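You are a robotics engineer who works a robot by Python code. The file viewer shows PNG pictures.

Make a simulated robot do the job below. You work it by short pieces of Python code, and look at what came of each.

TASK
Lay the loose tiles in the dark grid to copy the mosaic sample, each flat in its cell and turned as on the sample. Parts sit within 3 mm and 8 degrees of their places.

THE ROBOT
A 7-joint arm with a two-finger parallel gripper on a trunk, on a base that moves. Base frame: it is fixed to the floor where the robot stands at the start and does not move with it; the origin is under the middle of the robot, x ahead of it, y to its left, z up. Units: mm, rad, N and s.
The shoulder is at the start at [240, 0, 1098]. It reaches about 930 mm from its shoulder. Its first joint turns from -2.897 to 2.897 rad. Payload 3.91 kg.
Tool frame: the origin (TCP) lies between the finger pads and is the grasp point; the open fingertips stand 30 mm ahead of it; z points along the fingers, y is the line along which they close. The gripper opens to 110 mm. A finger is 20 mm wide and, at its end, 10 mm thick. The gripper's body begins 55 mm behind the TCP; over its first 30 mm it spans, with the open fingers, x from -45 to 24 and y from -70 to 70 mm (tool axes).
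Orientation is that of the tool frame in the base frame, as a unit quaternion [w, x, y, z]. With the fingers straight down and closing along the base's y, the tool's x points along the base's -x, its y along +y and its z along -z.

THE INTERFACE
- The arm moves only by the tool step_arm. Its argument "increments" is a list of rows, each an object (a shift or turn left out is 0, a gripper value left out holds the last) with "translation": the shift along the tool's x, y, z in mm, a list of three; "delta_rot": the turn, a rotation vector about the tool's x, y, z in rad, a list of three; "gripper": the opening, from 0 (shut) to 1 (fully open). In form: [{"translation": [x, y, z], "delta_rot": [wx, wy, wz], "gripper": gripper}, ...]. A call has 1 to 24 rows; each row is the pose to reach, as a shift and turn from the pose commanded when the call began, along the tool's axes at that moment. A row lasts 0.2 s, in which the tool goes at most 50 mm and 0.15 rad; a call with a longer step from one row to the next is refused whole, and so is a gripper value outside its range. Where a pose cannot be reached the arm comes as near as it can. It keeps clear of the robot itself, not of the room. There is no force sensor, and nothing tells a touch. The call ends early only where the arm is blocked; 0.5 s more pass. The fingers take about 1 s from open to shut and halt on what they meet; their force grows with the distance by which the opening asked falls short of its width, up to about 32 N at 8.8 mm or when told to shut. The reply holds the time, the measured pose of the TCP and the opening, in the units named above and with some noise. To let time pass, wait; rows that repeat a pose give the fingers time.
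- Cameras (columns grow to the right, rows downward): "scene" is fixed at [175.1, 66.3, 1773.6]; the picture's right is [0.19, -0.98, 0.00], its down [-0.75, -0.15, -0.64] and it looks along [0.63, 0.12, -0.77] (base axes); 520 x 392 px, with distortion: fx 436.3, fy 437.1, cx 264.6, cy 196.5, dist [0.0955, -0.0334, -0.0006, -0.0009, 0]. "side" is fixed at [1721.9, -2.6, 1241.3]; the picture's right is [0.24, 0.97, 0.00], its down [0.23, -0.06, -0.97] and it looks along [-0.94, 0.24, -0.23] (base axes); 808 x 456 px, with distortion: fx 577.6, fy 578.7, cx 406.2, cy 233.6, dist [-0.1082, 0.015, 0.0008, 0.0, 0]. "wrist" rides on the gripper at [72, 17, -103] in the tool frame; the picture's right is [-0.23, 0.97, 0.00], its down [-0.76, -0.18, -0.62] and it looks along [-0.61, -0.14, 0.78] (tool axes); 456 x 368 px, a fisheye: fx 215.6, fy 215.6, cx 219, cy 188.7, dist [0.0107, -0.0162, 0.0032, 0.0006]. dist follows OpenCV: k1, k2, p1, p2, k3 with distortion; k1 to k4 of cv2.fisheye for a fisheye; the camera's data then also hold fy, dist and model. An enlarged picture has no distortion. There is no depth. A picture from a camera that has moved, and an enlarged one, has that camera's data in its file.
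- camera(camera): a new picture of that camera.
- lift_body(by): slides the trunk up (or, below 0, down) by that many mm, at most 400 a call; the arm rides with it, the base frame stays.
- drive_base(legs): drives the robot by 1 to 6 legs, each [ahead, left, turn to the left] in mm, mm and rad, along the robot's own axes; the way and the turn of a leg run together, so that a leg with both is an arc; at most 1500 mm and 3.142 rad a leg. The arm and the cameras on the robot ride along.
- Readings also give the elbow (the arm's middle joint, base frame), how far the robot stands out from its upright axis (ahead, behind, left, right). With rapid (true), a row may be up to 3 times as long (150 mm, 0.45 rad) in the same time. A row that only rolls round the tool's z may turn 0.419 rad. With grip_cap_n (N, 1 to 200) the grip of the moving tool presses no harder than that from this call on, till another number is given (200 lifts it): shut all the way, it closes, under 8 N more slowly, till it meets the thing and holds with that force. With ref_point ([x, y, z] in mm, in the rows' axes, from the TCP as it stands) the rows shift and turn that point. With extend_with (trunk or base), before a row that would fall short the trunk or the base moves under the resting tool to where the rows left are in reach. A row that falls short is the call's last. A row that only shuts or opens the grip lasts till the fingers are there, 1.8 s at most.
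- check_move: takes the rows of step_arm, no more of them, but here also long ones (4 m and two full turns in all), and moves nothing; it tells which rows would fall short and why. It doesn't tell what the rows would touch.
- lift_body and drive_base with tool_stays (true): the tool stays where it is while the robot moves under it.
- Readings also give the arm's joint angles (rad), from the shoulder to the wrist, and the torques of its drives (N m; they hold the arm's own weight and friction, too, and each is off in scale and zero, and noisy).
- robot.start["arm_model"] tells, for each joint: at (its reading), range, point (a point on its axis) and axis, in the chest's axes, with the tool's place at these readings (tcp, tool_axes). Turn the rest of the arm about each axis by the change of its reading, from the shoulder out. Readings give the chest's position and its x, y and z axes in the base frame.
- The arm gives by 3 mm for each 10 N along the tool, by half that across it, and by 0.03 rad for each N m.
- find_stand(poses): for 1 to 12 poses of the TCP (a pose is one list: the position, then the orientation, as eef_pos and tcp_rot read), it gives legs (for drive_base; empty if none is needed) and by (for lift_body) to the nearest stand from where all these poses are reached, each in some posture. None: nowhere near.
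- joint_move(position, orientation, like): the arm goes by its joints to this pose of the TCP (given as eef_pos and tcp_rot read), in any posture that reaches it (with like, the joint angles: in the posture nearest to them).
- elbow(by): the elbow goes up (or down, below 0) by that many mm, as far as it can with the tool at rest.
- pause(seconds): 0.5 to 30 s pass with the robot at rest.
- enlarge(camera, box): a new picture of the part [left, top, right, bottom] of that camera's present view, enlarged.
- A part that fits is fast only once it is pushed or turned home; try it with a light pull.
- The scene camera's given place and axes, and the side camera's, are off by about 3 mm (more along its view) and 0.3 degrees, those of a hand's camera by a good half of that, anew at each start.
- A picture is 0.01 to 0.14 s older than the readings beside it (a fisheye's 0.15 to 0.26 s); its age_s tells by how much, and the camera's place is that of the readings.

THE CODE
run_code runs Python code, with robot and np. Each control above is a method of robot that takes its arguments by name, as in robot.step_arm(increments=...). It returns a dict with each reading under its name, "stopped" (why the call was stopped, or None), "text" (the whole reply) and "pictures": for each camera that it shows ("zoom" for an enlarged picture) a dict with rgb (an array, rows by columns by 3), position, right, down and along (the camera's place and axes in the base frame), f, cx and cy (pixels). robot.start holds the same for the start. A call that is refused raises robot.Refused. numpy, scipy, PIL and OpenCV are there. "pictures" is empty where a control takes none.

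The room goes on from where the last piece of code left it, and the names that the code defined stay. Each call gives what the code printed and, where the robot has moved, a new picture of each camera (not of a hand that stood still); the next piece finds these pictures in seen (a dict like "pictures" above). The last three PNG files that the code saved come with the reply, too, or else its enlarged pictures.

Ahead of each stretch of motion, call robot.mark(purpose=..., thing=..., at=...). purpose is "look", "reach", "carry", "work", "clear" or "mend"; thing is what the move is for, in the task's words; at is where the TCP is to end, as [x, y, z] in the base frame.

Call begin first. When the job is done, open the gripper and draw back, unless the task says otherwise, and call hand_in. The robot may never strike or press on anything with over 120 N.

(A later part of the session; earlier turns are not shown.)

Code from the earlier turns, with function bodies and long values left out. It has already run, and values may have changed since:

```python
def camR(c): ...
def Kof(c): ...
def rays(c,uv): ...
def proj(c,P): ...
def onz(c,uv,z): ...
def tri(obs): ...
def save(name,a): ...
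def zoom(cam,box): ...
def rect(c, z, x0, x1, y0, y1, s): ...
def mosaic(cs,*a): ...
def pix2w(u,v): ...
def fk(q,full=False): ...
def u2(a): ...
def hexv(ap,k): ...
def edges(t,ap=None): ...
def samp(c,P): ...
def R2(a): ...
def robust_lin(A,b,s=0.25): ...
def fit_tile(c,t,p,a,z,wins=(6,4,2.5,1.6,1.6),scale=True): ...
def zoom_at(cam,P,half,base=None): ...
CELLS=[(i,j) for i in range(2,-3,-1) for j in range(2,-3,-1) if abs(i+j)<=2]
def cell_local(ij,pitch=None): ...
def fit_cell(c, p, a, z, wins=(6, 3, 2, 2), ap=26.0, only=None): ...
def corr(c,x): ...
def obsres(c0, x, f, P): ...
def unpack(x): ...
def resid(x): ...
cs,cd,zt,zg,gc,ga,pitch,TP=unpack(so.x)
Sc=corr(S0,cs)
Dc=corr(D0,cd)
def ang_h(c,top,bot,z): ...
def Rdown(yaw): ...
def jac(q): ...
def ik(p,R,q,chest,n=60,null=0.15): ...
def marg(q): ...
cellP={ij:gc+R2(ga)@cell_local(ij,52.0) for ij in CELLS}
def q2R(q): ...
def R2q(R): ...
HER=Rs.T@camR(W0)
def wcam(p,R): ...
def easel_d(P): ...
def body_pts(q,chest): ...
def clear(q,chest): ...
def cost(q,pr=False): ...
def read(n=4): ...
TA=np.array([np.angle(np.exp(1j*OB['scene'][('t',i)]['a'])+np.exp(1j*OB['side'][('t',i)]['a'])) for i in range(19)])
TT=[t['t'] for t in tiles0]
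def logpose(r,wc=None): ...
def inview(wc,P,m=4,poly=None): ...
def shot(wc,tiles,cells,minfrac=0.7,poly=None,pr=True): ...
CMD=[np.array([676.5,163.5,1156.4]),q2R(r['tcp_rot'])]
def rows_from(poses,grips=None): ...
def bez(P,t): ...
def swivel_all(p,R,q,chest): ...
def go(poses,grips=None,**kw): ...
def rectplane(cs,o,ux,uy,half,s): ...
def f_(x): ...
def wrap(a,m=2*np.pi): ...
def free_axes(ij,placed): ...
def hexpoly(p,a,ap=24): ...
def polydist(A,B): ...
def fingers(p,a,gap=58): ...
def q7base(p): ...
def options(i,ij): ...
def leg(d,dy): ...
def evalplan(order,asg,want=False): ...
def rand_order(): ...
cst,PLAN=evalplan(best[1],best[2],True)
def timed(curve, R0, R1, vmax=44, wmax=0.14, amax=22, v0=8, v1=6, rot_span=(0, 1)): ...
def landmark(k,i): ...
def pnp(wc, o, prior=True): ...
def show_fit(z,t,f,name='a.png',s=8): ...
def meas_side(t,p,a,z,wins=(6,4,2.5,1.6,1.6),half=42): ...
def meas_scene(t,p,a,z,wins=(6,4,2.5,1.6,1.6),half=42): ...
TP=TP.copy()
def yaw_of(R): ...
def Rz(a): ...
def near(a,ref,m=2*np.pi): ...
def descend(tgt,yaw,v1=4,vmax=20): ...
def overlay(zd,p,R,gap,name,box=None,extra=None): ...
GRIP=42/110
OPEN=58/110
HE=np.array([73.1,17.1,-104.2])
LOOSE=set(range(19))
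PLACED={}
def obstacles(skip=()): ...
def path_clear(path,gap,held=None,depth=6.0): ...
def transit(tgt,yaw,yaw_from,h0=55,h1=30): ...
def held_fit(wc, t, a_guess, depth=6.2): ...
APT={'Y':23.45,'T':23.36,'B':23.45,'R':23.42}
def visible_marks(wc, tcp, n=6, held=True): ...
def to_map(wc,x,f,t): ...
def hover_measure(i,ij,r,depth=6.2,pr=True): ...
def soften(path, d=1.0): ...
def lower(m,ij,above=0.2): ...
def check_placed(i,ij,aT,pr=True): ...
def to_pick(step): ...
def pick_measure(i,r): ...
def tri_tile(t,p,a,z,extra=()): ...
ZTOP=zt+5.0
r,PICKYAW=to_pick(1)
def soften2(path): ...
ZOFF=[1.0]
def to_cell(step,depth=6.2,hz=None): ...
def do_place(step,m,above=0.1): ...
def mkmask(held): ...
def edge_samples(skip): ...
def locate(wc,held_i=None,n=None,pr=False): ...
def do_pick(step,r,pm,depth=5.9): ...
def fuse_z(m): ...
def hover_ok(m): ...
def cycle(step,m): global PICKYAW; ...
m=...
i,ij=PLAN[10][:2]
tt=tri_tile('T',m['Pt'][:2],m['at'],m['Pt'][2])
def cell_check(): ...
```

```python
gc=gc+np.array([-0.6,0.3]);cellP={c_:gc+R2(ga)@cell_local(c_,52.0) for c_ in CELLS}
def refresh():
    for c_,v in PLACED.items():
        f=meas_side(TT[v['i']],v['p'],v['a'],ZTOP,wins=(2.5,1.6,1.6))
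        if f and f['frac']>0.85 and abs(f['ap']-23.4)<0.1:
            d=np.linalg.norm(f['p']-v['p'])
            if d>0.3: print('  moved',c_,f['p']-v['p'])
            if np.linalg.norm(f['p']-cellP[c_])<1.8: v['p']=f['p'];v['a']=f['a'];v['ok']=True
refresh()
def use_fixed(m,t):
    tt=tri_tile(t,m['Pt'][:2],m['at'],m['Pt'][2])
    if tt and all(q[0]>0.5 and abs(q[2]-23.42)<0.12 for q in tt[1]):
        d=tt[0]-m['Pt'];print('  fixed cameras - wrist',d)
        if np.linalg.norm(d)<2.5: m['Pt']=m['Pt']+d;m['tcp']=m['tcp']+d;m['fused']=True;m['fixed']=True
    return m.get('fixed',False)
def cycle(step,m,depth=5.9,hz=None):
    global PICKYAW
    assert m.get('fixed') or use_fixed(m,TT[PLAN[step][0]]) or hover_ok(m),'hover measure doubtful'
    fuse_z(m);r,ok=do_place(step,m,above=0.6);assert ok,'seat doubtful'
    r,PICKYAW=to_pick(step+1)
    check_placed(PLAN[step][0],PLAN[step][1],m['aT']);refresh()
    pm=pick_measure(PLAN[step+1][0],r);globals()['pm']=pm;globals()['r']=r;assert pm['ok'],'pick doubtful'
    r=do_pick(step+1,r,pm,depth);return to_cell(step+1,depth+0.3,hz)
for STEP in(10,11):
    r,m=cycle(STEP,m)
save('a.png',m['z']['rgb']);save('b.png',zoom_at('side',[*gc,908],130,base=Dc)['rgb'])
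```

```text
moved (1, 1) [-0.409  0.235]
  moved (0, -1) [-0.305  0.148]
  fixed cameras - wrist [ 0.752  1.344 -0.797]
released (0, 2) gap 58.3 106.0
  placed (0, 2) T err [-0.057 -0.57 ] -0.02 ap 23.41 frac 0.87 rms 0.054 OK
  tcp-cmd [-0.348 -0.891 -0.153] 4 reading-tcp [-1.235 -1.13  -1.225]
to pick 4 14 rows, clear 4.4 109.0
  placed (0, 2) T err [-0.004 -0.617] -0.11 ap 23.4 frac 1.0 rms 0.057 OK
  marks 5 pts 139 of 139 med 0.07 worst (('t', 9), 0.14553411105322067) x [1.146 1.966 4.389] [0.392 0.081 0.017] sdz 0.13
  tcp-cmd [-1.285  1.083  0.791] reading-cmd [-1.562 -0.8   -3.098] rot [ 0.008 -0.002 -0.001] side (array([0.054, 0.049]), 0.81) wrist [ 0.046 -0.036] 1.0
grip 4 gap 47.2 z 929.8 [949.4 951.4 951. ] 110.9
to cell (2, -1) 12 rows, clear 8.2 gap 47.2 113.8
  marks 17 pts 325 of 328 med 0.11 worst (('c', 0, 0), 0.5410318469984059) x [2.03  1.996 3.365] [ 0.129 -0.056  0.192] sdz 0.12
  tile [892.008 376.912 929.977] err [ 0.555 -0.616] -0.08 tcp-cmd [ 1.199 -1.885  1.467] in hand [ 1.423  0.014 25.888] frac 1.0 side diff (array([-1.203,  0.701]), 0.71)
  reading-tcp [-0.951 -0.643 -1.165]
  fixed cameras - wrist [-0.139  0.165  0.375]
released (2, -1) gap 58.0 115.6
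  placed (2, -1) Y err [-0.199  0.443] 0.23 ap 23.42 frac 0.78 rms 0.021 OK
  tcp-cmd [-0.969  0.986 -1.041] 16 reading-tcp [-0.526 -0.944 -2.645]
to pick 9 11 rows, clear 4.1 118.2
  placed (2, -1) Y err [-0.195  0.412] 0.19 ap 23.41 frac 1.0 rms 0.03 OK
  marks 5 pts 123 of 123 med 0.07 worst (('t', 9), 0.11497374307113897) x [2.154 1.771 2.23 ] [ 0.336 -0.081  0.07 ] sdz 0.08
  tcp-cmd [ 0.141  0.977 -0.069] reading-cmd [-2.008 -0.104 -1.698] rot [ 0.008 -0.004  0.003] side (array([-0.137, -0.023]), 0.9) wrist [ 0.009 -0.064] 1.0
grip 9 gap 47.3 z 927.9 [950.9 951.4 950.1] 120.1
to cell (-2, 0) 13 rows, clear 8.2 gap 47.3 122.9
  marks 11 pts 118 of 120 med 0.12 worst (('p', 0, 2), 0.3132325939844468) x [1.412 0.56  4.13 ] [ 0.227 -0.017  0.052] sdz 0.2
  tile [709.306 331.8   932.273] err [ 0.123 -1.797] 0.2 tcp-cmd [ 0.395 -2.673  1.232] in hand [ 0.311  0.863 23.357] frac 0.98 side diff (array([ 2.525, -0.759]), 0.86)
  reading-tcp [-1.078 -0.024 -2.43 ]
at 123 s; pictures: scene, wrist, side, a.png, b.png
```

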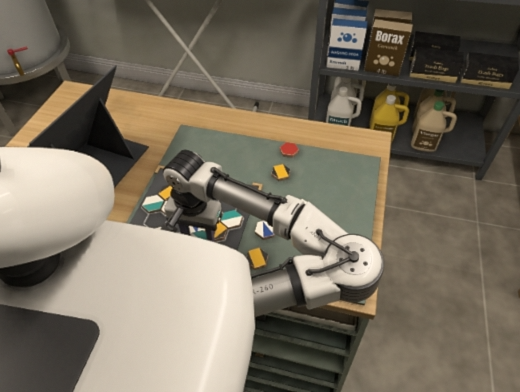

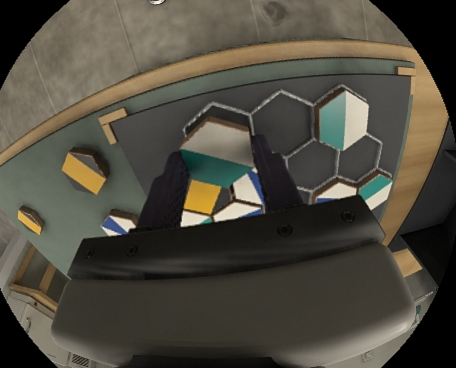

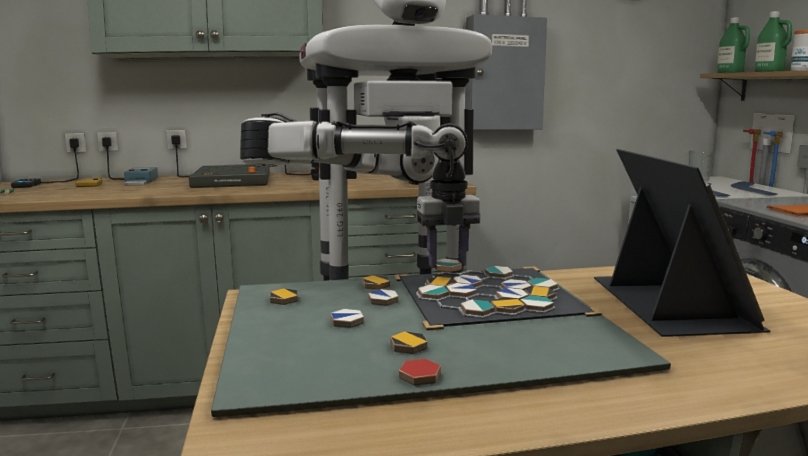

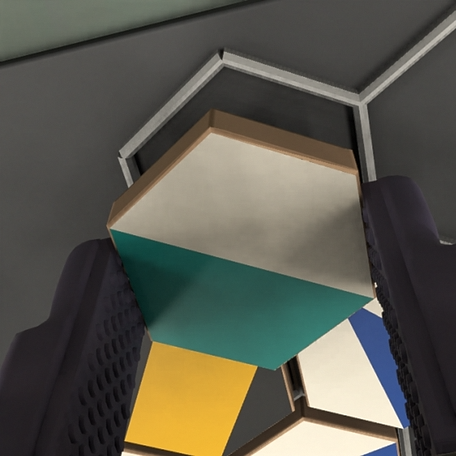

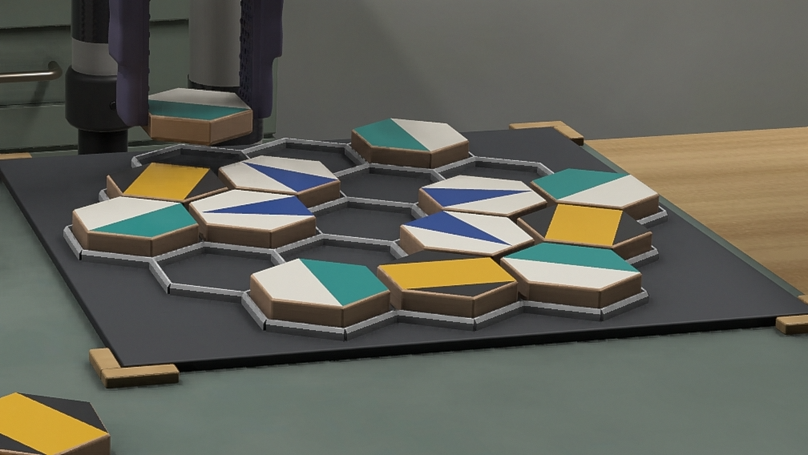

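```python
for STEP in(12,13,14):
    r,m=cycle(STEP,m,depth=6.1)
save('a.png',m['z']['rgb']);save('b.png',zoom_at('side',[*gc,908],130,base=Dc)['rgb'])
```

```text
released (-2, 0) gap 58.3 124.6
  placed (-2, 0) T err [-0.534  0.475] -0.09 ap 23.37 frac 0.97 rms 0.044 OK
  tcp-cmd [-0.564  0.968 -1.064] 6 reading-tcp [-0.691 -1.989  0.109]
to pick 17 7 rows, clear 2.8 126.2
  placed (-2, 0) T err [-0.542  0.473] -0.07 ap 23.37 frac 1.0 rms 0.047 OK
  marks 12 pts 176 of 179 med 0.13 worst (('c', -2, 2), 0.5314914252637055) x [1.29  2.202 5.317] [0.269 0.109 0.077] sdz 0.19
  tcp-cmd [0.397 1.953 3.019] reading-cmd [-0.787 -0.804 -1.398] rot [ 0.008  0.005 -0.004] side (array([0.007, 0.027]), 1.0) wrist [0.175 0.095] 1.0
grip 17 gap 47.3 z 927.2 [951.1 951.4 953.2] 128.1
to cell (-1, 2) 11 rows, clear 8.4 gap 47.3 130.5
  marks 11 pts 198 of 202 med 0.12 worst (('c', -2, 1), 0.23488362335224292) x [1.988 0.028 2.894] [0.23  0.048 0.221] sdz 0.22
  tile [760.37  460.481 932.157] err [ 0.412 -0.983] -0.33 tcp-cmd [-0.704 -0.872  0.695] in hand [-1.12  -0.061 22.937] frac 1.0 side diff (array([ 1.547, -0.576]), 0.89)
  reading-tcp [ 0.146 -0.592 -1.394]
released (-1, 2) gap 58.0 132.2
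  placed (-1, 2) Y err [-0.446  0.131] 0.06 ap 23.42 frac 0.98 rms 0.025 OK
  tcp-cmd [-0.909 -0.307 -0.262] 10 reading-tcp [-0.234 -0.067 -0.173]
to pick 8 12 rows, clear 3.3 135.1
  placed (-1, 2) Y err [-0.473  0.117] 0.11 ap 23.42 frac 1.0 rms 0.02 OK
  marks 4 pts 64 of 65 med 0.03 worst (('t', 11), 0.07669889100543781) x [ 1.41  -0.595  4.833] [0.268 0.059 0.077] sdz 0.12
  tcp-cmd [ 1.916 -1.029  1.035] reading-cmd [ 1.456 -1.461 -1.298] rot [0.009 0.001 0.002] side (array([ 0.066, -0.056]), 1.0) wrist [0.032 0.026] 1.0
grip 8 gap 47.1 z 927.4 [951.1 951.4 951.2] 136.9
to cell (1, -2) 9 rows, clear 8.4 gap 47.1 139.0
  marks 15 pts 353 of 357 med 0.09 worst (('t', 11), 0.1301886334741619) x [1.829 0.702 3.786] [0.206 0.082 0.136] sdz 0.06
  tile [842.009 303.403 931.097] err [-0.983  1.794] 0.35 tcp-cmd [-0.796  1.956  0.987] in hand [ 0.179 -0.17  24.288] frac 1.0 side diff (array([0.628, 0.026]), 0.81)
  reading-tcp [-0.596 -1.565 -2.186]
  fixed cameras - wrist [-0.221  0.167 -0.351]
released (1, -2) gap 58.2 141.1
  placed (1, -2) Y err [ 0.158 -0.285] -0.26 ap 23.39 frac 1.0 rms 0.017 OK
  tcp-cmd [ 0.21   0.163 -1.103] 15 reading-tcp [-0.889 -0.735 -1.483]
to pick 3 10 rows, clear 4.8 143.4
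  placed (1, -2) Y err [ 0.158 -0.273] -0.26 ap 23.39 frac 0.57 rms 0.018 OK
  marks 1 pts 24 of 24 med 0.05 worst (('t', 3), 0.04575170074438742) x [0.041 0.678 3.761] [0.179 0.046 0.055] sdz 0.46
  tcp-cmd [-0.822 -1.338 -0.137] reading-cmd [-0.888 -2.593 -1.198] rot [0.002 0.003 0.001] side (array([-0.109,  0.076]), 0.86) wrist [0.034 0.046] 1.0
grip 3 gap 47.1 z 928.2 [951.3 951.4 950.1] 145.3
to cell (0, 0) 13 rows, clear 8.4 gap 47.1 148.1
  marks 13 pts 279 of 280 med 0.08 worst (('c', -2, 2), 0.8307984801223696) x [ 0.701 -1.333  4.493] [-0.046  0.277  0.179] sdz 0.08
  tile [802.432 380.181 932.471] err [ 0.957 -1.356] 0.01 tcp-cmd [ 1.171 -0.554  1.495] in hand [ 0.791 -0.251 23.422] frac 0.94 side diff (array([ 2.683, -0.681]), 0.67)
  reading-tcp [-1.046  0.517 -1.993]
at 148 s; pictures: scene, wrist, side, a.png, b.png
```

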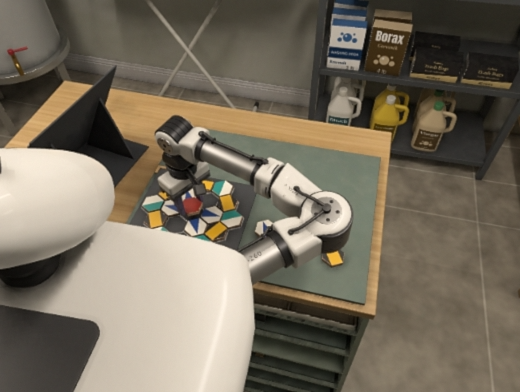

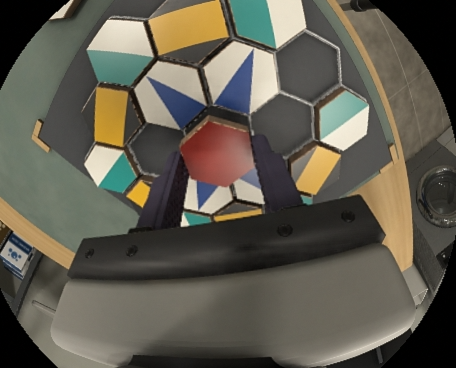

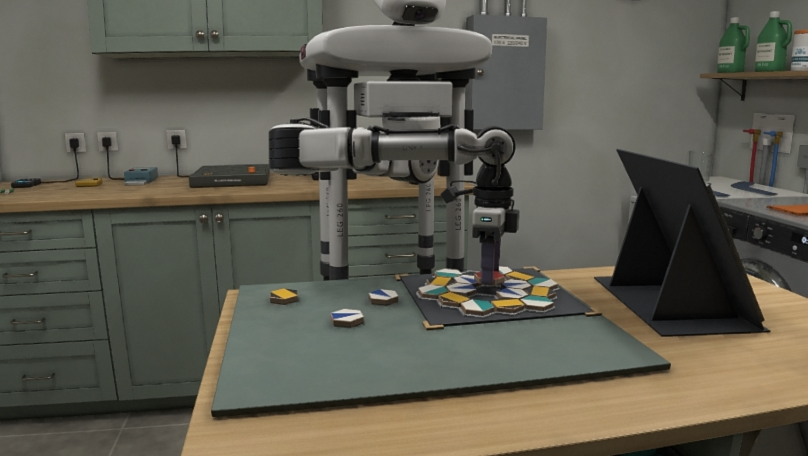

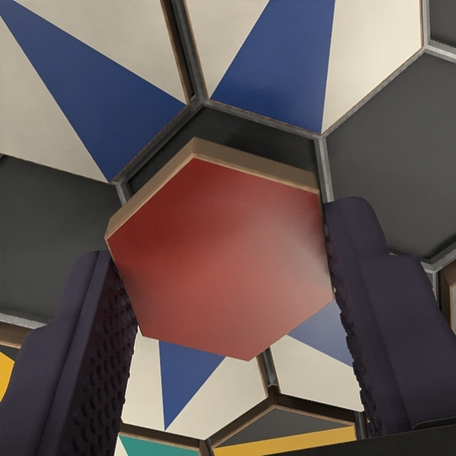

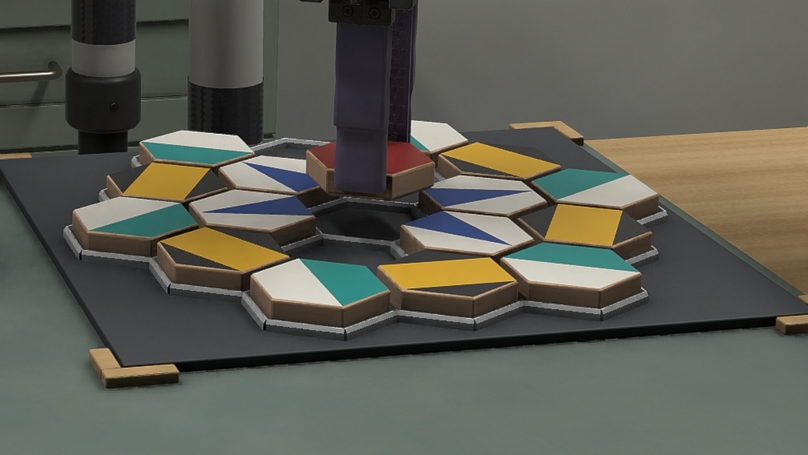

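```python
r,m=cycle(15,m,depth=6.1)
assert use_fixed(m,'Y') or hover_ok(m)
fuse_z(m);r,ok=do_place(16,m,above=0.6);assert ok
r,PICKYAW=to_pick(17);check_placed(PLAN[16][0],PLAN[16][1],m['aT']);refresh()
pm=pick_measure(PLAN[17][0],r);print(pm)
for c_,v in PLACED.items(): print(c_,v['p']-cellP[c_],round(np.degrees(wrap(v['a']-v['aT'])),1),end=' | ')
save('b.png',zoom_at('side',[*gc,908],130,base=Dc)['rgb'])
```

```text
released (0, 0) gap 58.2 149.9
  placed (0, 0) R err [-0.15   0.669] -0.13 ap 23.42 frac 0.68 rms 0.025 OK
  tcp-cmd [-0.196  0.585 -0.184] 14 reading-tcp [-1.793 -1.424 -2.036]
to pick 16 12 rows, clear 4.1 152.6
  placed (0, 0) R err [-0.129  0.661] -0.18 ap 23.41 frac 1.0 rms 0.018 OK
  marks 1 pts 22 of 22 med 0.01 worst (('t', 16), 0.013635119222403545) x [1.354 0.285 3.13 ] [0.12  0.071 0.076] sdz 0.55
  tcp-cmd [-0.736  0.561 -1.068] reading-cmd [-0.417 -1.059 -2.098] rot [ 0.004  0.    -0.002] side (array([-0.029, -0.009]), 0.87) wrist [ 0.002 -0.017] 1.0
grip 16 gap 47.4 z 929.1 [950.4 951.4 949.1] 154.5
to cell (-2, 1) 13 rows, clear 8.4 gap 47.4 157.5
  marks 18 pts 369 of 371 med 0.08 worst (('c', 2, -1), 0.3430744777842469) x [2.27  0.145 3.106] [-0.226  0.195  0.206] sdz 0.1
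  tile [714.161 385.663 930.921] err [2.663 0.118] -0.08 tcp-cmd [2.751 0.652 1.508] in hand [ 0.434  0.324 24.985] frac 1.0 side diff (array([-0.139,  0.235]), 0.7)
  reading-tcp [-2.848 -0.698  0.194]
released (-2, 1) gap 58.0 159.7
  placed (-2, 1) Y err [-0.044 -0.181] -0.63 ap 23.48 frac 0.75 rms 0.035 OK
  tcp-cmd [-1.413 -2.164  0.861] 18 reading-tcp [-1.372 -0.216 -1.544]
to pick 14 9 rows, clear 4.1 161.8
  placed (-2, 1) Y err [-0.049 -0.28 ] -0.61 ap 23.43 frac 1.0 rms 0.037 OK
  marks 4 pts 83 of 83 med 0.09 worst (('c', 2, -2), 0.6921172458291114) x [ 4.184 -0.388  3.327] [0.085 0.143 0.125] sdz 0.16
  tcp-cmd [0.793 0.104 0.129] reading-cmd [-3.031  0.675 -1.298] rot [-0.001  0.007  0.001] side (array([0.125, 0.022]), 0.96) wrist [-0.022 -0.006] 1.0
{'tcp': array([787.424, 190.029, 951.527]), 'ok': True, 'rot': array([-0.001,  0.007,  0.001]), 'n': 4}
(1, 1) [ 0.641 -0.006] -0.3 | (0, -1) [-0.125 -0.625] -0.2 | (-1, -1) [ 0.559 -0.147] -0.1 | (0, -2) [-0.445  0.41 ] 0.0 | (-1, 0) [-0.173 -0.583] -0.2 | (2, -2) [-0.715  0.134] 0.0 | (2, 0) [0.36  0.032] -0.1 | (1, 0) [-0.482  0.569] -0.1 | (0, 1) [-0.272 -0.425] -0.2 | (-2, 2) [-0.399 -0.227] -0.0 | (0, 2) [-0.195 -0.725] -0.1 | (2, -1) [-0.305  0.351] 0.2 | (-2, 0) [-0.643  0.307] -0.0 | (-1, 2) [-0.613 -0.018] 0.1 | (1, -2) [ 0.089 -0.376] -0.2 | (0, 0) [-0.238  0.544] -0.1 | (-2, 1) [-0.048 -0.282] -0.6 |
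at 162 s; pictures: scene, wrist, side, b.png
```

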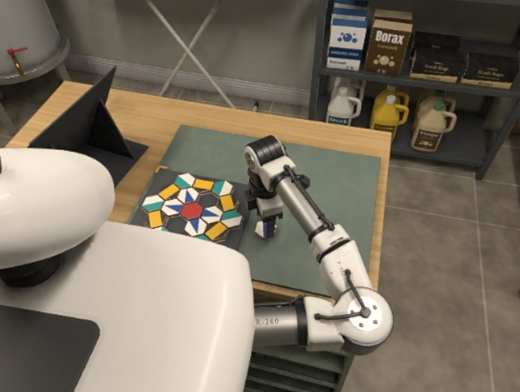

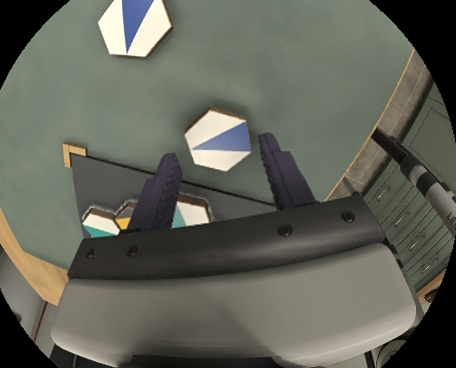

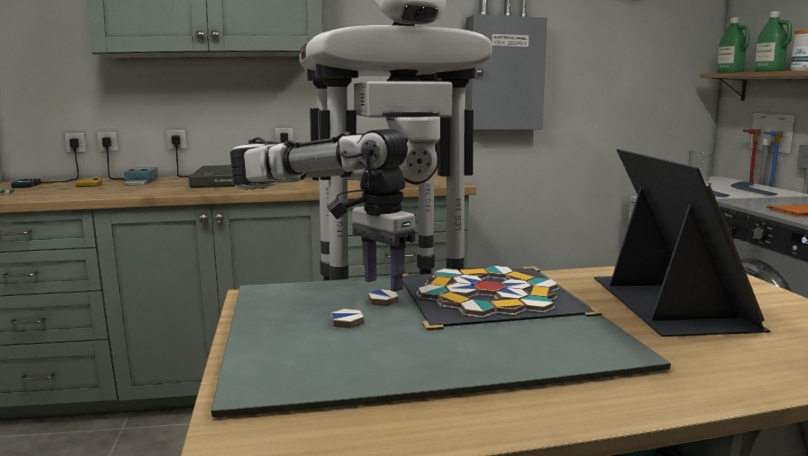

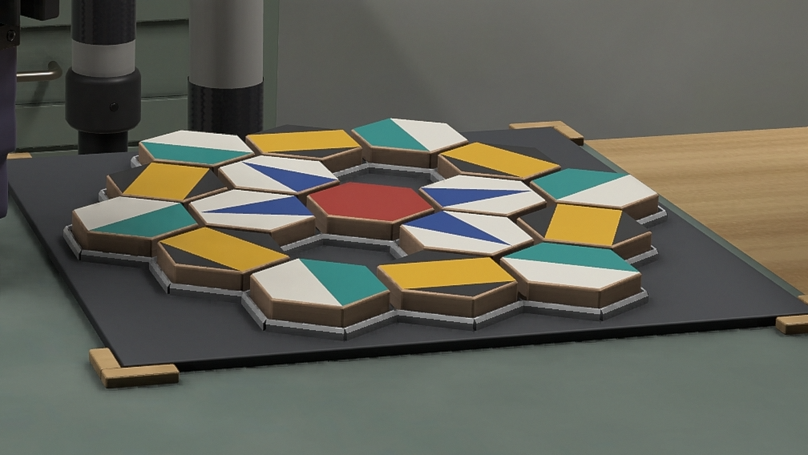

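```python
def shallow_down(step,r,pm,depth=4.3):
    i=PLAN[step][0];zs=[r['eef_pos'][2]+np.mean(ZOFF),CMD[0][2],pm['tcp'][2]-1.2]
    CMD[0]=np.r_[pm['tcp'][:2],np.mean(zs)]
    tgt=np.r_[TP[i],zt+30-depth+0.5];path=soften(descend(tgt,PICKYAW,v1=2.5,vmax=14),0.3);assert path_clear(path,58)>1.5
    r=go(path);wc=logpose(r);x,res=locate(wc,None,pr=True);tcp=corr(wc,x)['position']-CMD[1]@HE
    f,z=held_fit(wc,TT[i],TA[i],depth);v=(np.r_[f['p'],f['z']]-wc['position'])*APT[TT[i]]/f['ap']
    print('depth by pose',zt+30-tcp[2],'by size',30-(-v[2]+HE[2]),'by reading',zt+30-r['eef_pos'][2]-np.mean(ZOFF),'xy',tcp[:2]-TP[i]);return r,tcp
r,tcp=shallow_down(17,r,pm)
i=PLAN[17][0];overlay(zoom_at('side',[*TP[i],910],55,base=Dc),tcp,CMD[1],58,'a.png')
```

```text
marks 2 pts 61 of 61 med 0.08 worst (('t', 14), 0.08481189305920134) x [ 2.476 -0.806  4.827] [0.061 0.047 0.123] sdz 0.14
depth by pose 2.0709599874444393 by size 1.9626690502309572 by reading 5.244449611913543 xy [-2.115 -0.714]
px/mm 12.229497120389194
at 163 s; pictures: scene, wrist, side, a.png
```

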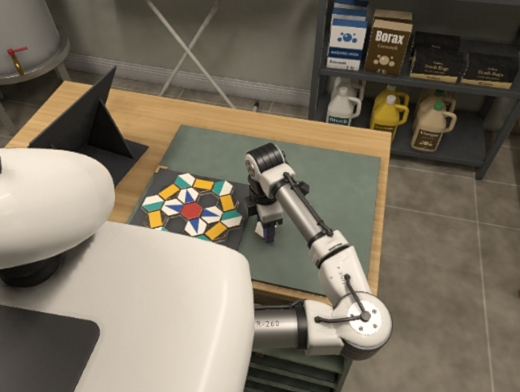

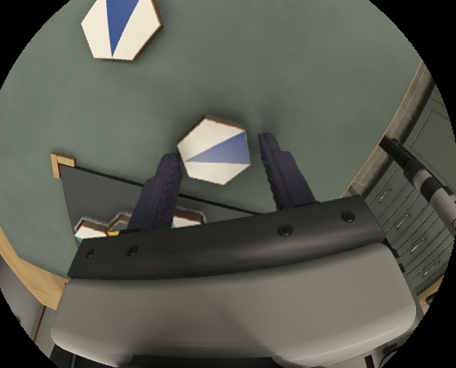

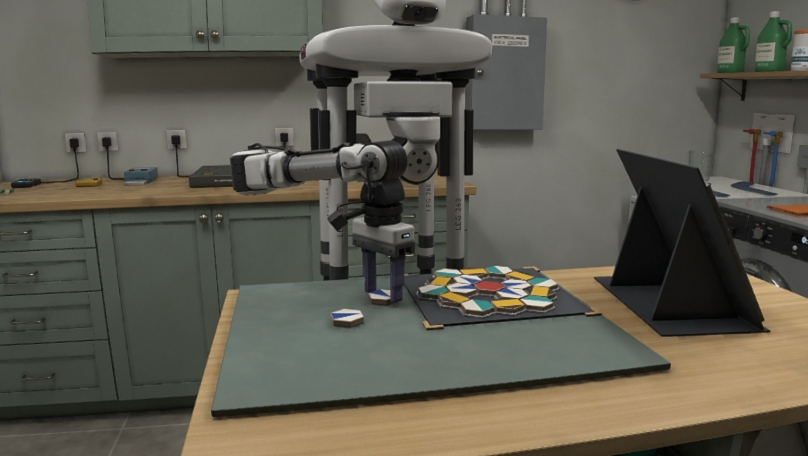

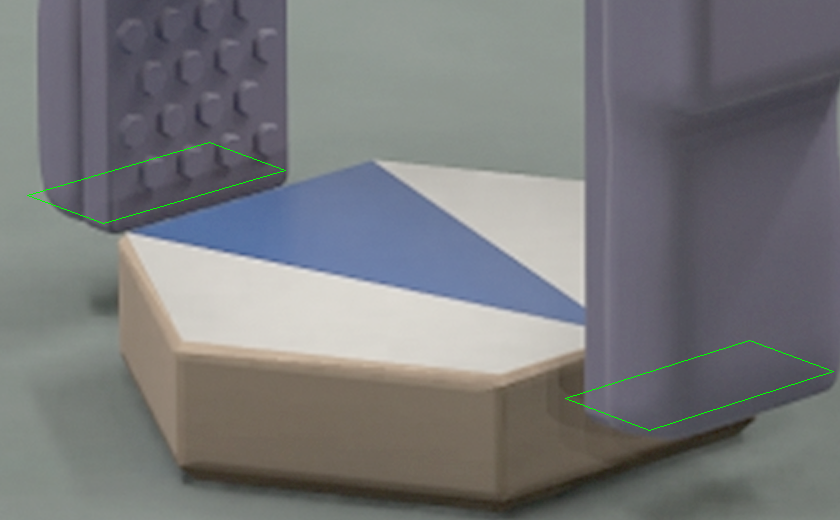

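```python
tgt=CMD[0]+[1.0,0.3,-0.3]
r=go([(tgt,CMD[1])],[GRIP]);print(r['finger_gap'],r['eef_pos'],r['time_s'])
def grip_depth(i,r):
    wc=logpose(r);f,z=held_fit(wc,TT[i],TA[i],4.3);v=(np.r_[f['p'],f['z']]-wc['position'])*APT[TT[i]]/f['ap'];Rt=camR(wc)@HER.T
    l=Rt.T@v+HE;print('in hand',l,'depth',30-l[2],f['frac']);return 30-l[2],z
dep,z=grip_depth(i,r);save('a.png',z['rgb']);print(meas_side('B',TP[i],TA[i],zt))
```

```text
47.3 [783.6, 189.0, 929.1] 163.3
in hand [ 0.498 -2.113 26.119] depth 3.8807117621905007 1.0
{'p': array([785.384, 189.258]), 'a': np.float64(0.5074492642147761), 'ap': np.float64(23.37223002708108), 'z': np.float64(905.398167690989), 'rms': 0.048443331161626045, 'frac': 0.7512437810945274}
at 163 s; pictures: scene, wrist, side, a.png
```

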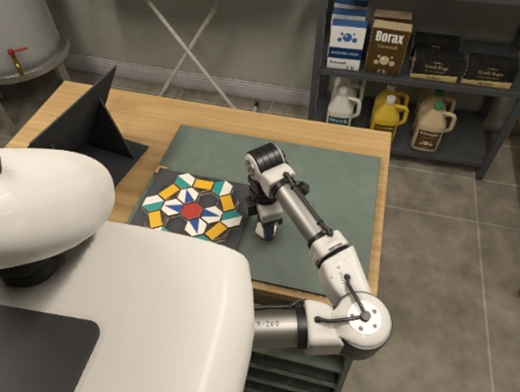

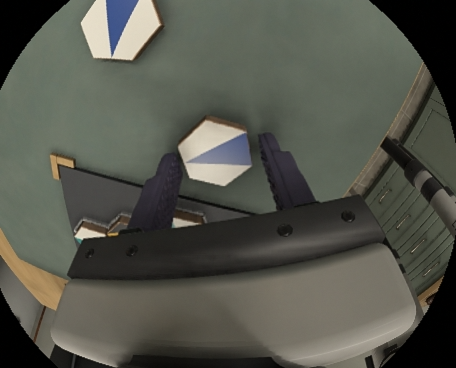

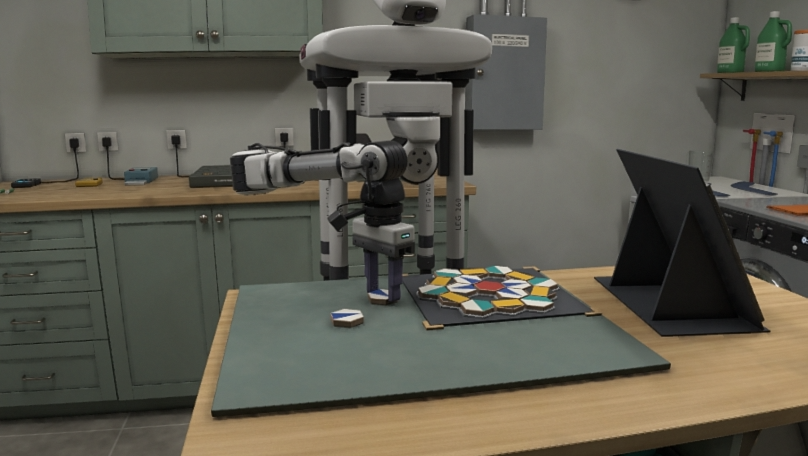

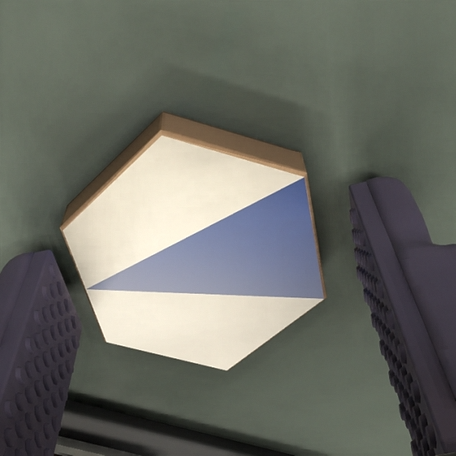

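```python
LOOSE.discard(i);r,m=to_cell(17,4.2,ZTOP+6+7.8+30)
print(use_fixed(m,'B'),hover_ok(m));ij=PLAN[17][1]
save('a.png',m['z']['rgb']);save('b.png',zoom_at('side',[*cellP[ij],918],55,base=Dc)['rgb'])
```

```text
to cell (1, -1) 12 rows, clear 6.0 gap 47.4 165.8
  marks 15 pts 289 of 290 med 0.1 worst (('c', -1, 1), 0.3124557622071656) x [ 1.708 -0.79   3.647] [-0.049  0.377  0.015] sdz 0.09
  tile [842.835 352.565 929.176] err [-2.472 -0.993] 0.13 tcp-cmd [-1.353  0.068  1.449] in hand [ 1.496  0.372 26.471] frac 0.85 side diff (array([ 2.195, -0.798]), 0.51)
  reading-tcp [-1.954 -0.126 -2.947]
False True
at 166 s; pictures: scene, wrist, side, a.png, b.png
```

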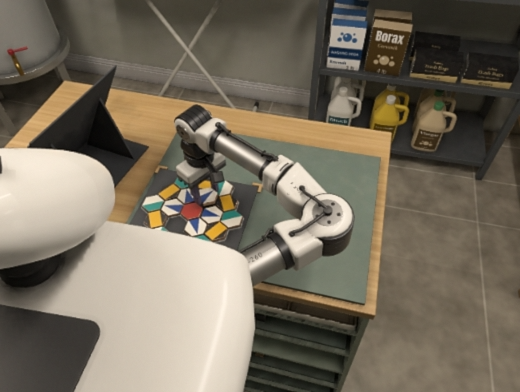

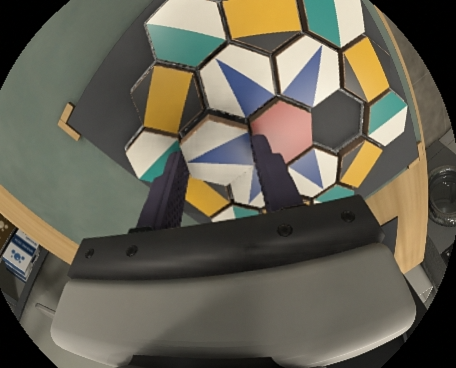

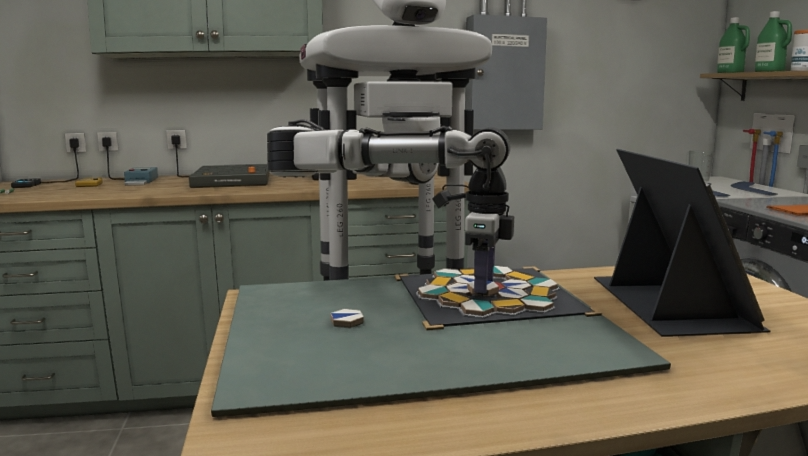

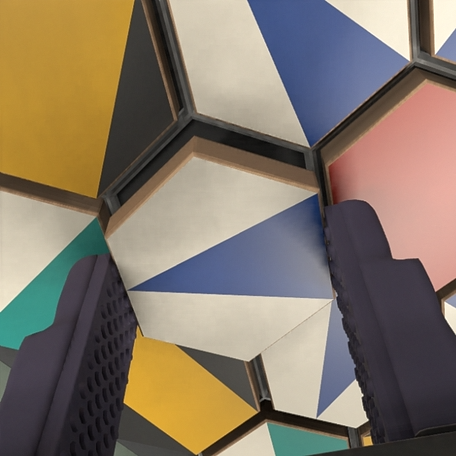

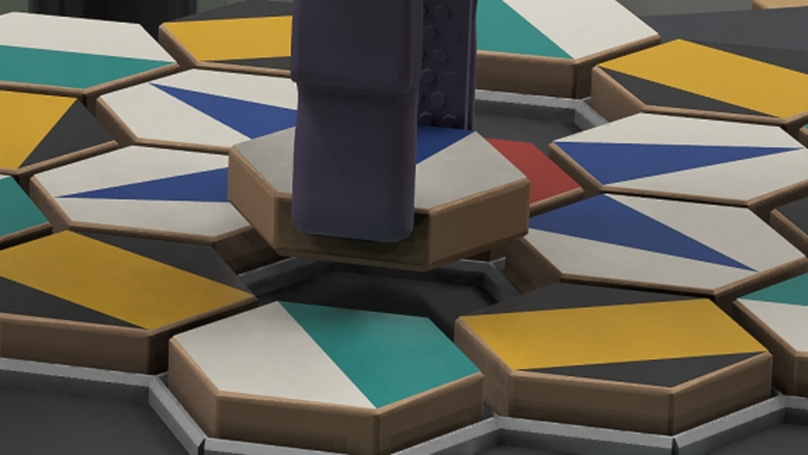

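```python
fuse_z(m);dep=30-(m['tcp'][2]-m['Pt'][2]);print(dep)
path=soften2(lower(m,ij,above=dep+1.3))
for p,R in path: print(p.round(1))
r=go(path);print(r['eef_pos'],r['finger_gap'],r['time_s'])
m2=hover_measure(i,ij,r,dep);print(use_fixed(m2,'B'));fuse_z(m2);print('tips over neighbours',m2['tcp'][2]-30-ZTOP,'err',m2['Pt'][:2]-cellP[ij])
save('a.png',m2['z']['rgb']);save('b.png',zoom_at('side',[*cellP[ij],912],50,base=Dc)['rgb'])
```

```text
3.528843247631812
[846.1 354.5 952. ]
[846.4 354.6 945.3]
[846.4 354.6 942.6]
[846.4 354.6 942. ]
[846.4 354.6 941.7]
[843.7, 354.3, 938.4] 47.4 167.0
  marks 14 pts 267 of 268 med 0.09 worst (('c', -1, 1), 0.2681498672864682) x [2.681 0.474 4.825] [0.115 0.235 0.163] sdz 0.07
  tile [845.268 354.449 915.028] err [-0.038  0.891] 0.28 tcp-cmd [-0.199  0.571 -0.273] in hand [ 1.14   0.408 26.397] frac 0.95 side diff (array([ 1.533, -0.676]), 0.46)
False
tips over neighbours 0.449293501823945 err [-0.038  0.891]
at 167 s; pictures: scene, wrist, side, a.png, b.png
```

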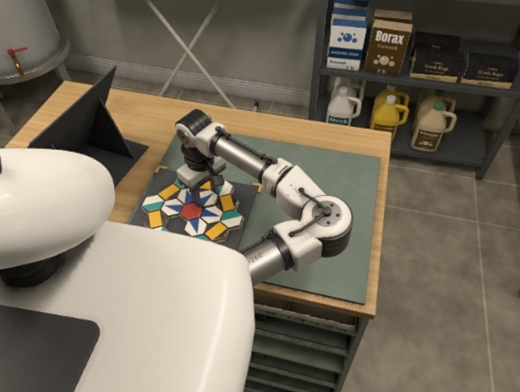

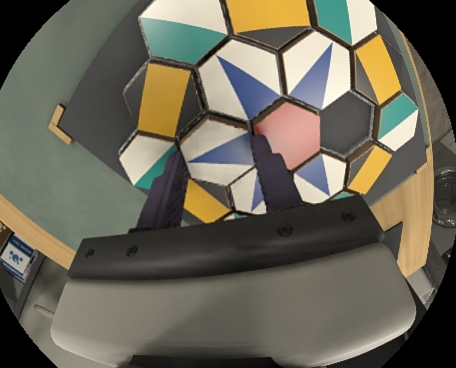

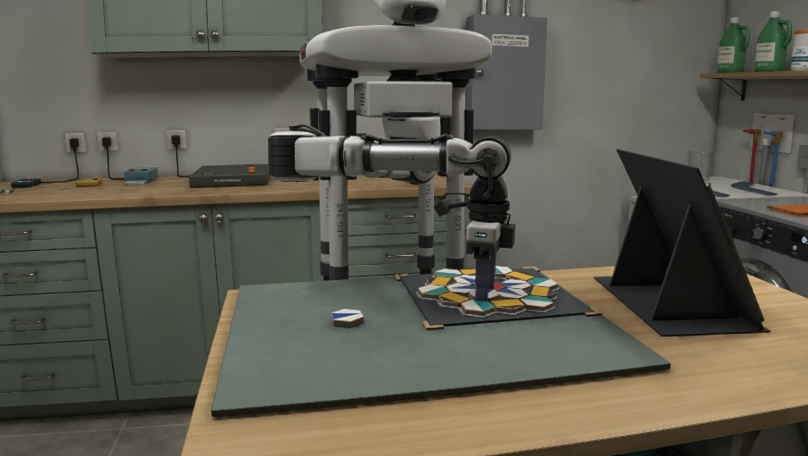

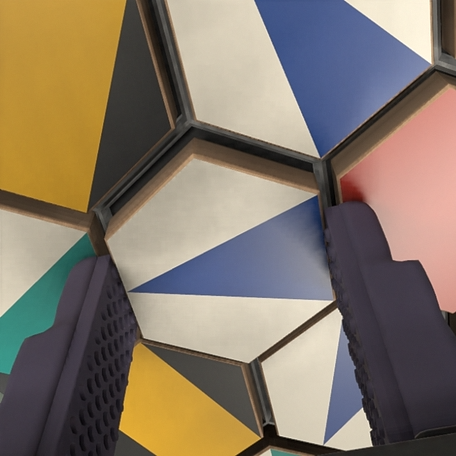

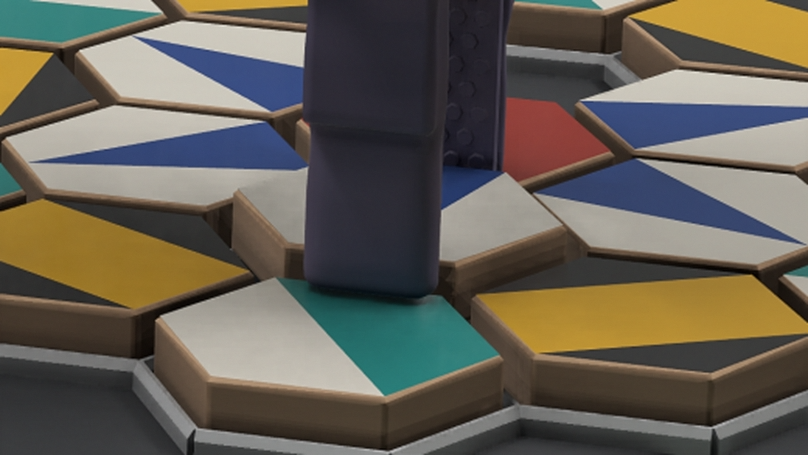

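```python
CMD[0]=m2['tcp'].copy();tgt=CMD[0]+[0,-0.5,0.2]
robot.mark(purpose='clear',thing='blue tile',at=[float(v) for v in tgt])
r=go([(tgt,CMD[1]),(tgt,CMD[1])],[None,OPEN]);print(r['finger_gap'],r['time_s'])
print(check_placed(i,ij,m['aT']),tri_tile('B',cellP[ij],m['aT'],ZTOP),cellP[ij])
save('b.png',zoom_at('side',[*cellP[ij],912],50,base=Dc)['rgb'])
```

```text
58.3 167.9
  placed (1, -1) B err [ 0.146 -0.054] 0.09 ap 23.43 frac 0.54 rms 0.036 OK
True (array([845.225, 353.57 , 910.305]), [(0.54, np.float64(0.09), np.float64(23.43)), (0.9, np.float64(0.13), np.float64(23.49))]) [845.307 353.558]
at 168 s; pictures: scene, wrist, side, b.png
```

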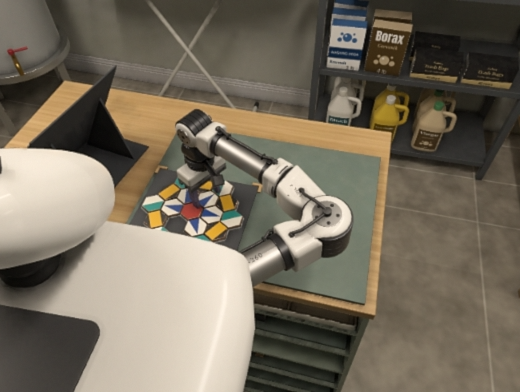

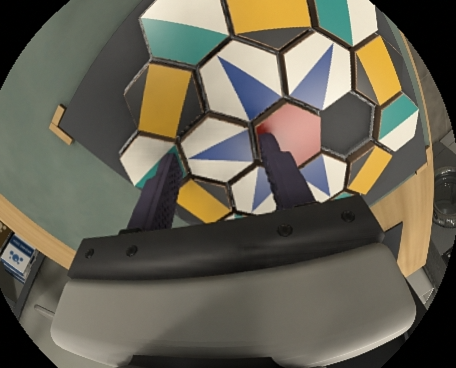

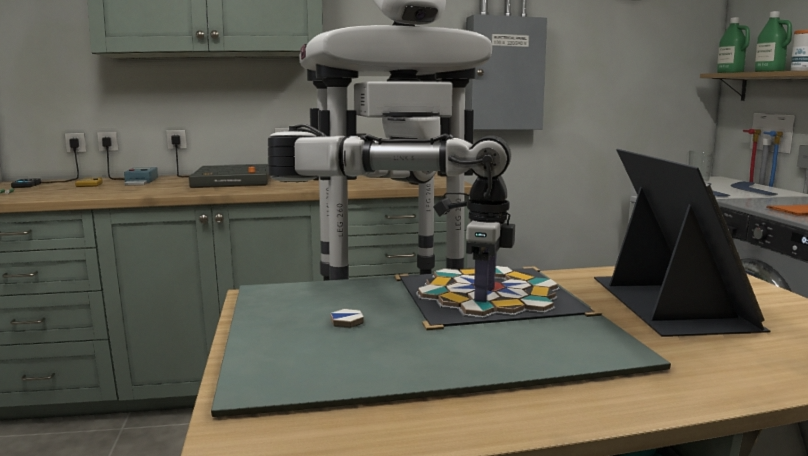

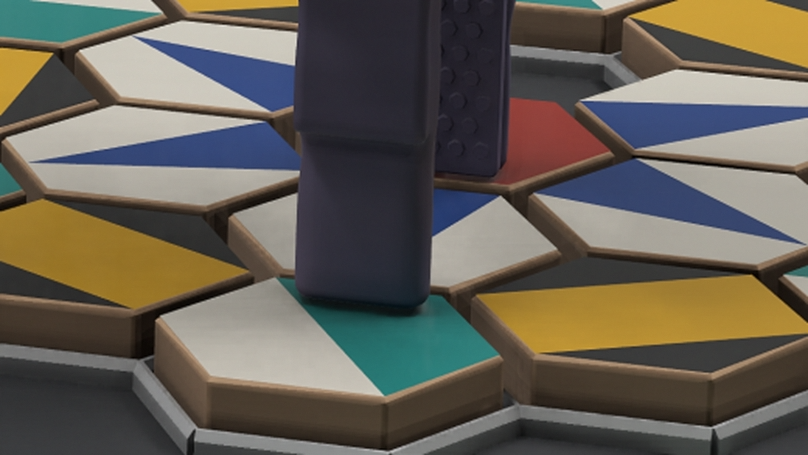

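```python
r,PICKYAW=to_pick(18);check_placed(i,ij,m['aT']);refresh()
i,ij=PLAN[18][:2];pm=pick_measure(i,r);assert pm['ok']
r,tcp=shallow_down(18,r,pm,depth=4.6)
overlay(zoom_at('side',[*TP[i],910],55,base=Dc),tcp,CMD[1],58,'a.png')
```

```text
to pick 11 10 rows, clear 4.0 170.1
  placed (1, -1) B err [ 0.179 -0.072] -0.02 ap 23.47 frac 1.0 rms 0.054 OK
  moved (0, 2) [ 0.301 -0.068]
  marks 1 pts 38 of 39 med 0.08 worst (('t', 11), 0.07503946219777412) x [2.099 1.045 5.826] [0.169 0.07  0.04 ] sdz 0.48
  tcp-cmd [-1.624  1.493  2.628] reading-cmd [-0.764 -1.794 -1.698] rot [ 0.003  0.    -0.006] side (array([-0.116,  0.033]), 0.8) wrist [ 0.008 -0.035] 1.0
  marks 1 pts 38 of 38 med 0.05 worst (('t', 11), 0.05405003492197635) x [ 1.058 -1.857  3.362] [0.1   0.088 0.062] sdz 0.4
depth by pose 3.535697882813338 by size 3.6387247475605733 by reading 4.644449611913521 xy [-0.065 -1.908]
px/mm 12.800805217556709
at 171 s; pictures: scene, wrist, side, a.png
```

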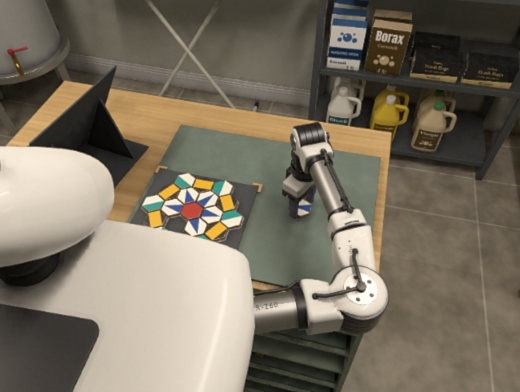

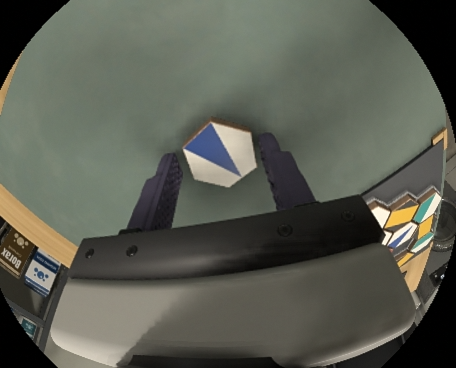

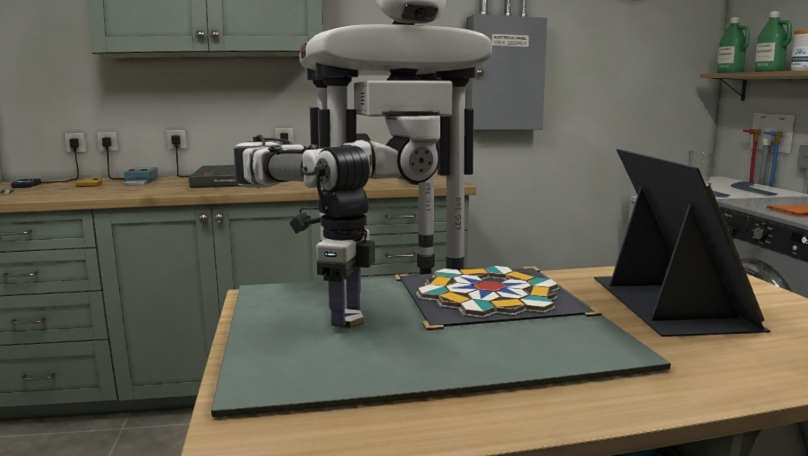

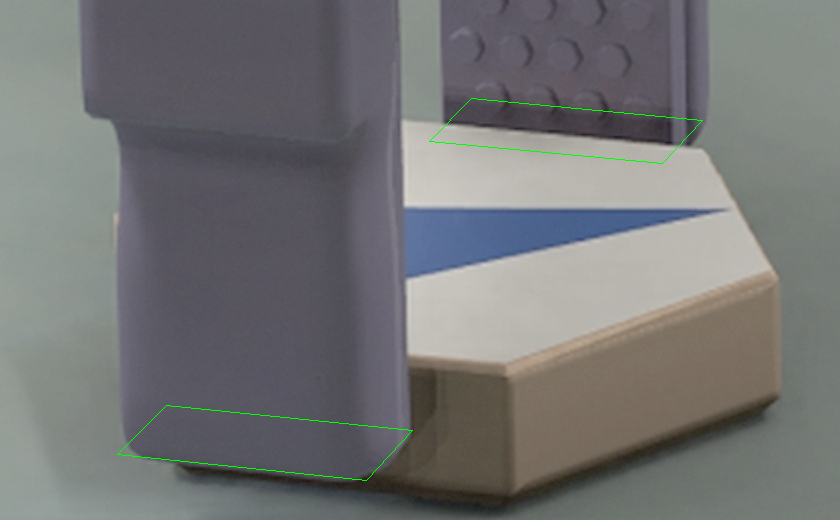

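```python
tgt=CMD[0]+[0,0.8,0]
r=go([(tgt,CMD[1]),(tgt,CMD[1])],[None,GRIP]);print(r['finger_gap'],r['eef_pos'],r['time_s']);assert 45.5<r['finger_gap']<48.6
dep,z=grip_depth(i,r);assert dep>3
LOOSE.discard(i);r,m=to_cell(18,dep,ZTOP+6+12-dep+30)
print(use_fixed(m,'B'),hover_ok(m))
save('a.png',m['z']['rgb']);save('b.png',zoom_at('side',[*cellP[ij],918],55,base=Dc)['rgb'])
```

```text
47.0 [867.4, 112.4, 929.4] 172.1
in hand [-0.887 -0.482 25.874] depth 4.12598633041695 0.9903381642512077
to cell (-1, 1) 12 rows, clear 6.0 gap 47.0 174.6
  marks 16 pts 343 of 343 med 0.09 worst (('p', 0, 2), 0.18500789565474435) x [ 4.97  -1.874  3.369] [-0.166  0.059 -0.031] sdz 0.07
  tile [760.19  406.686 929.873] err [ 2.546 -2.829] -0.23 tcp-cmd [ 2.505 -3.636  1.997] in hand [-0.697 -0.408 26.397] frac 0.99 side diff (array([ 1.614, -0.019]), 0.8)
  reading-tcp [-2.049  1.721 -2.769]
False True
at 175 s; pictures: scene, wrist, side, a.png, b.png
```

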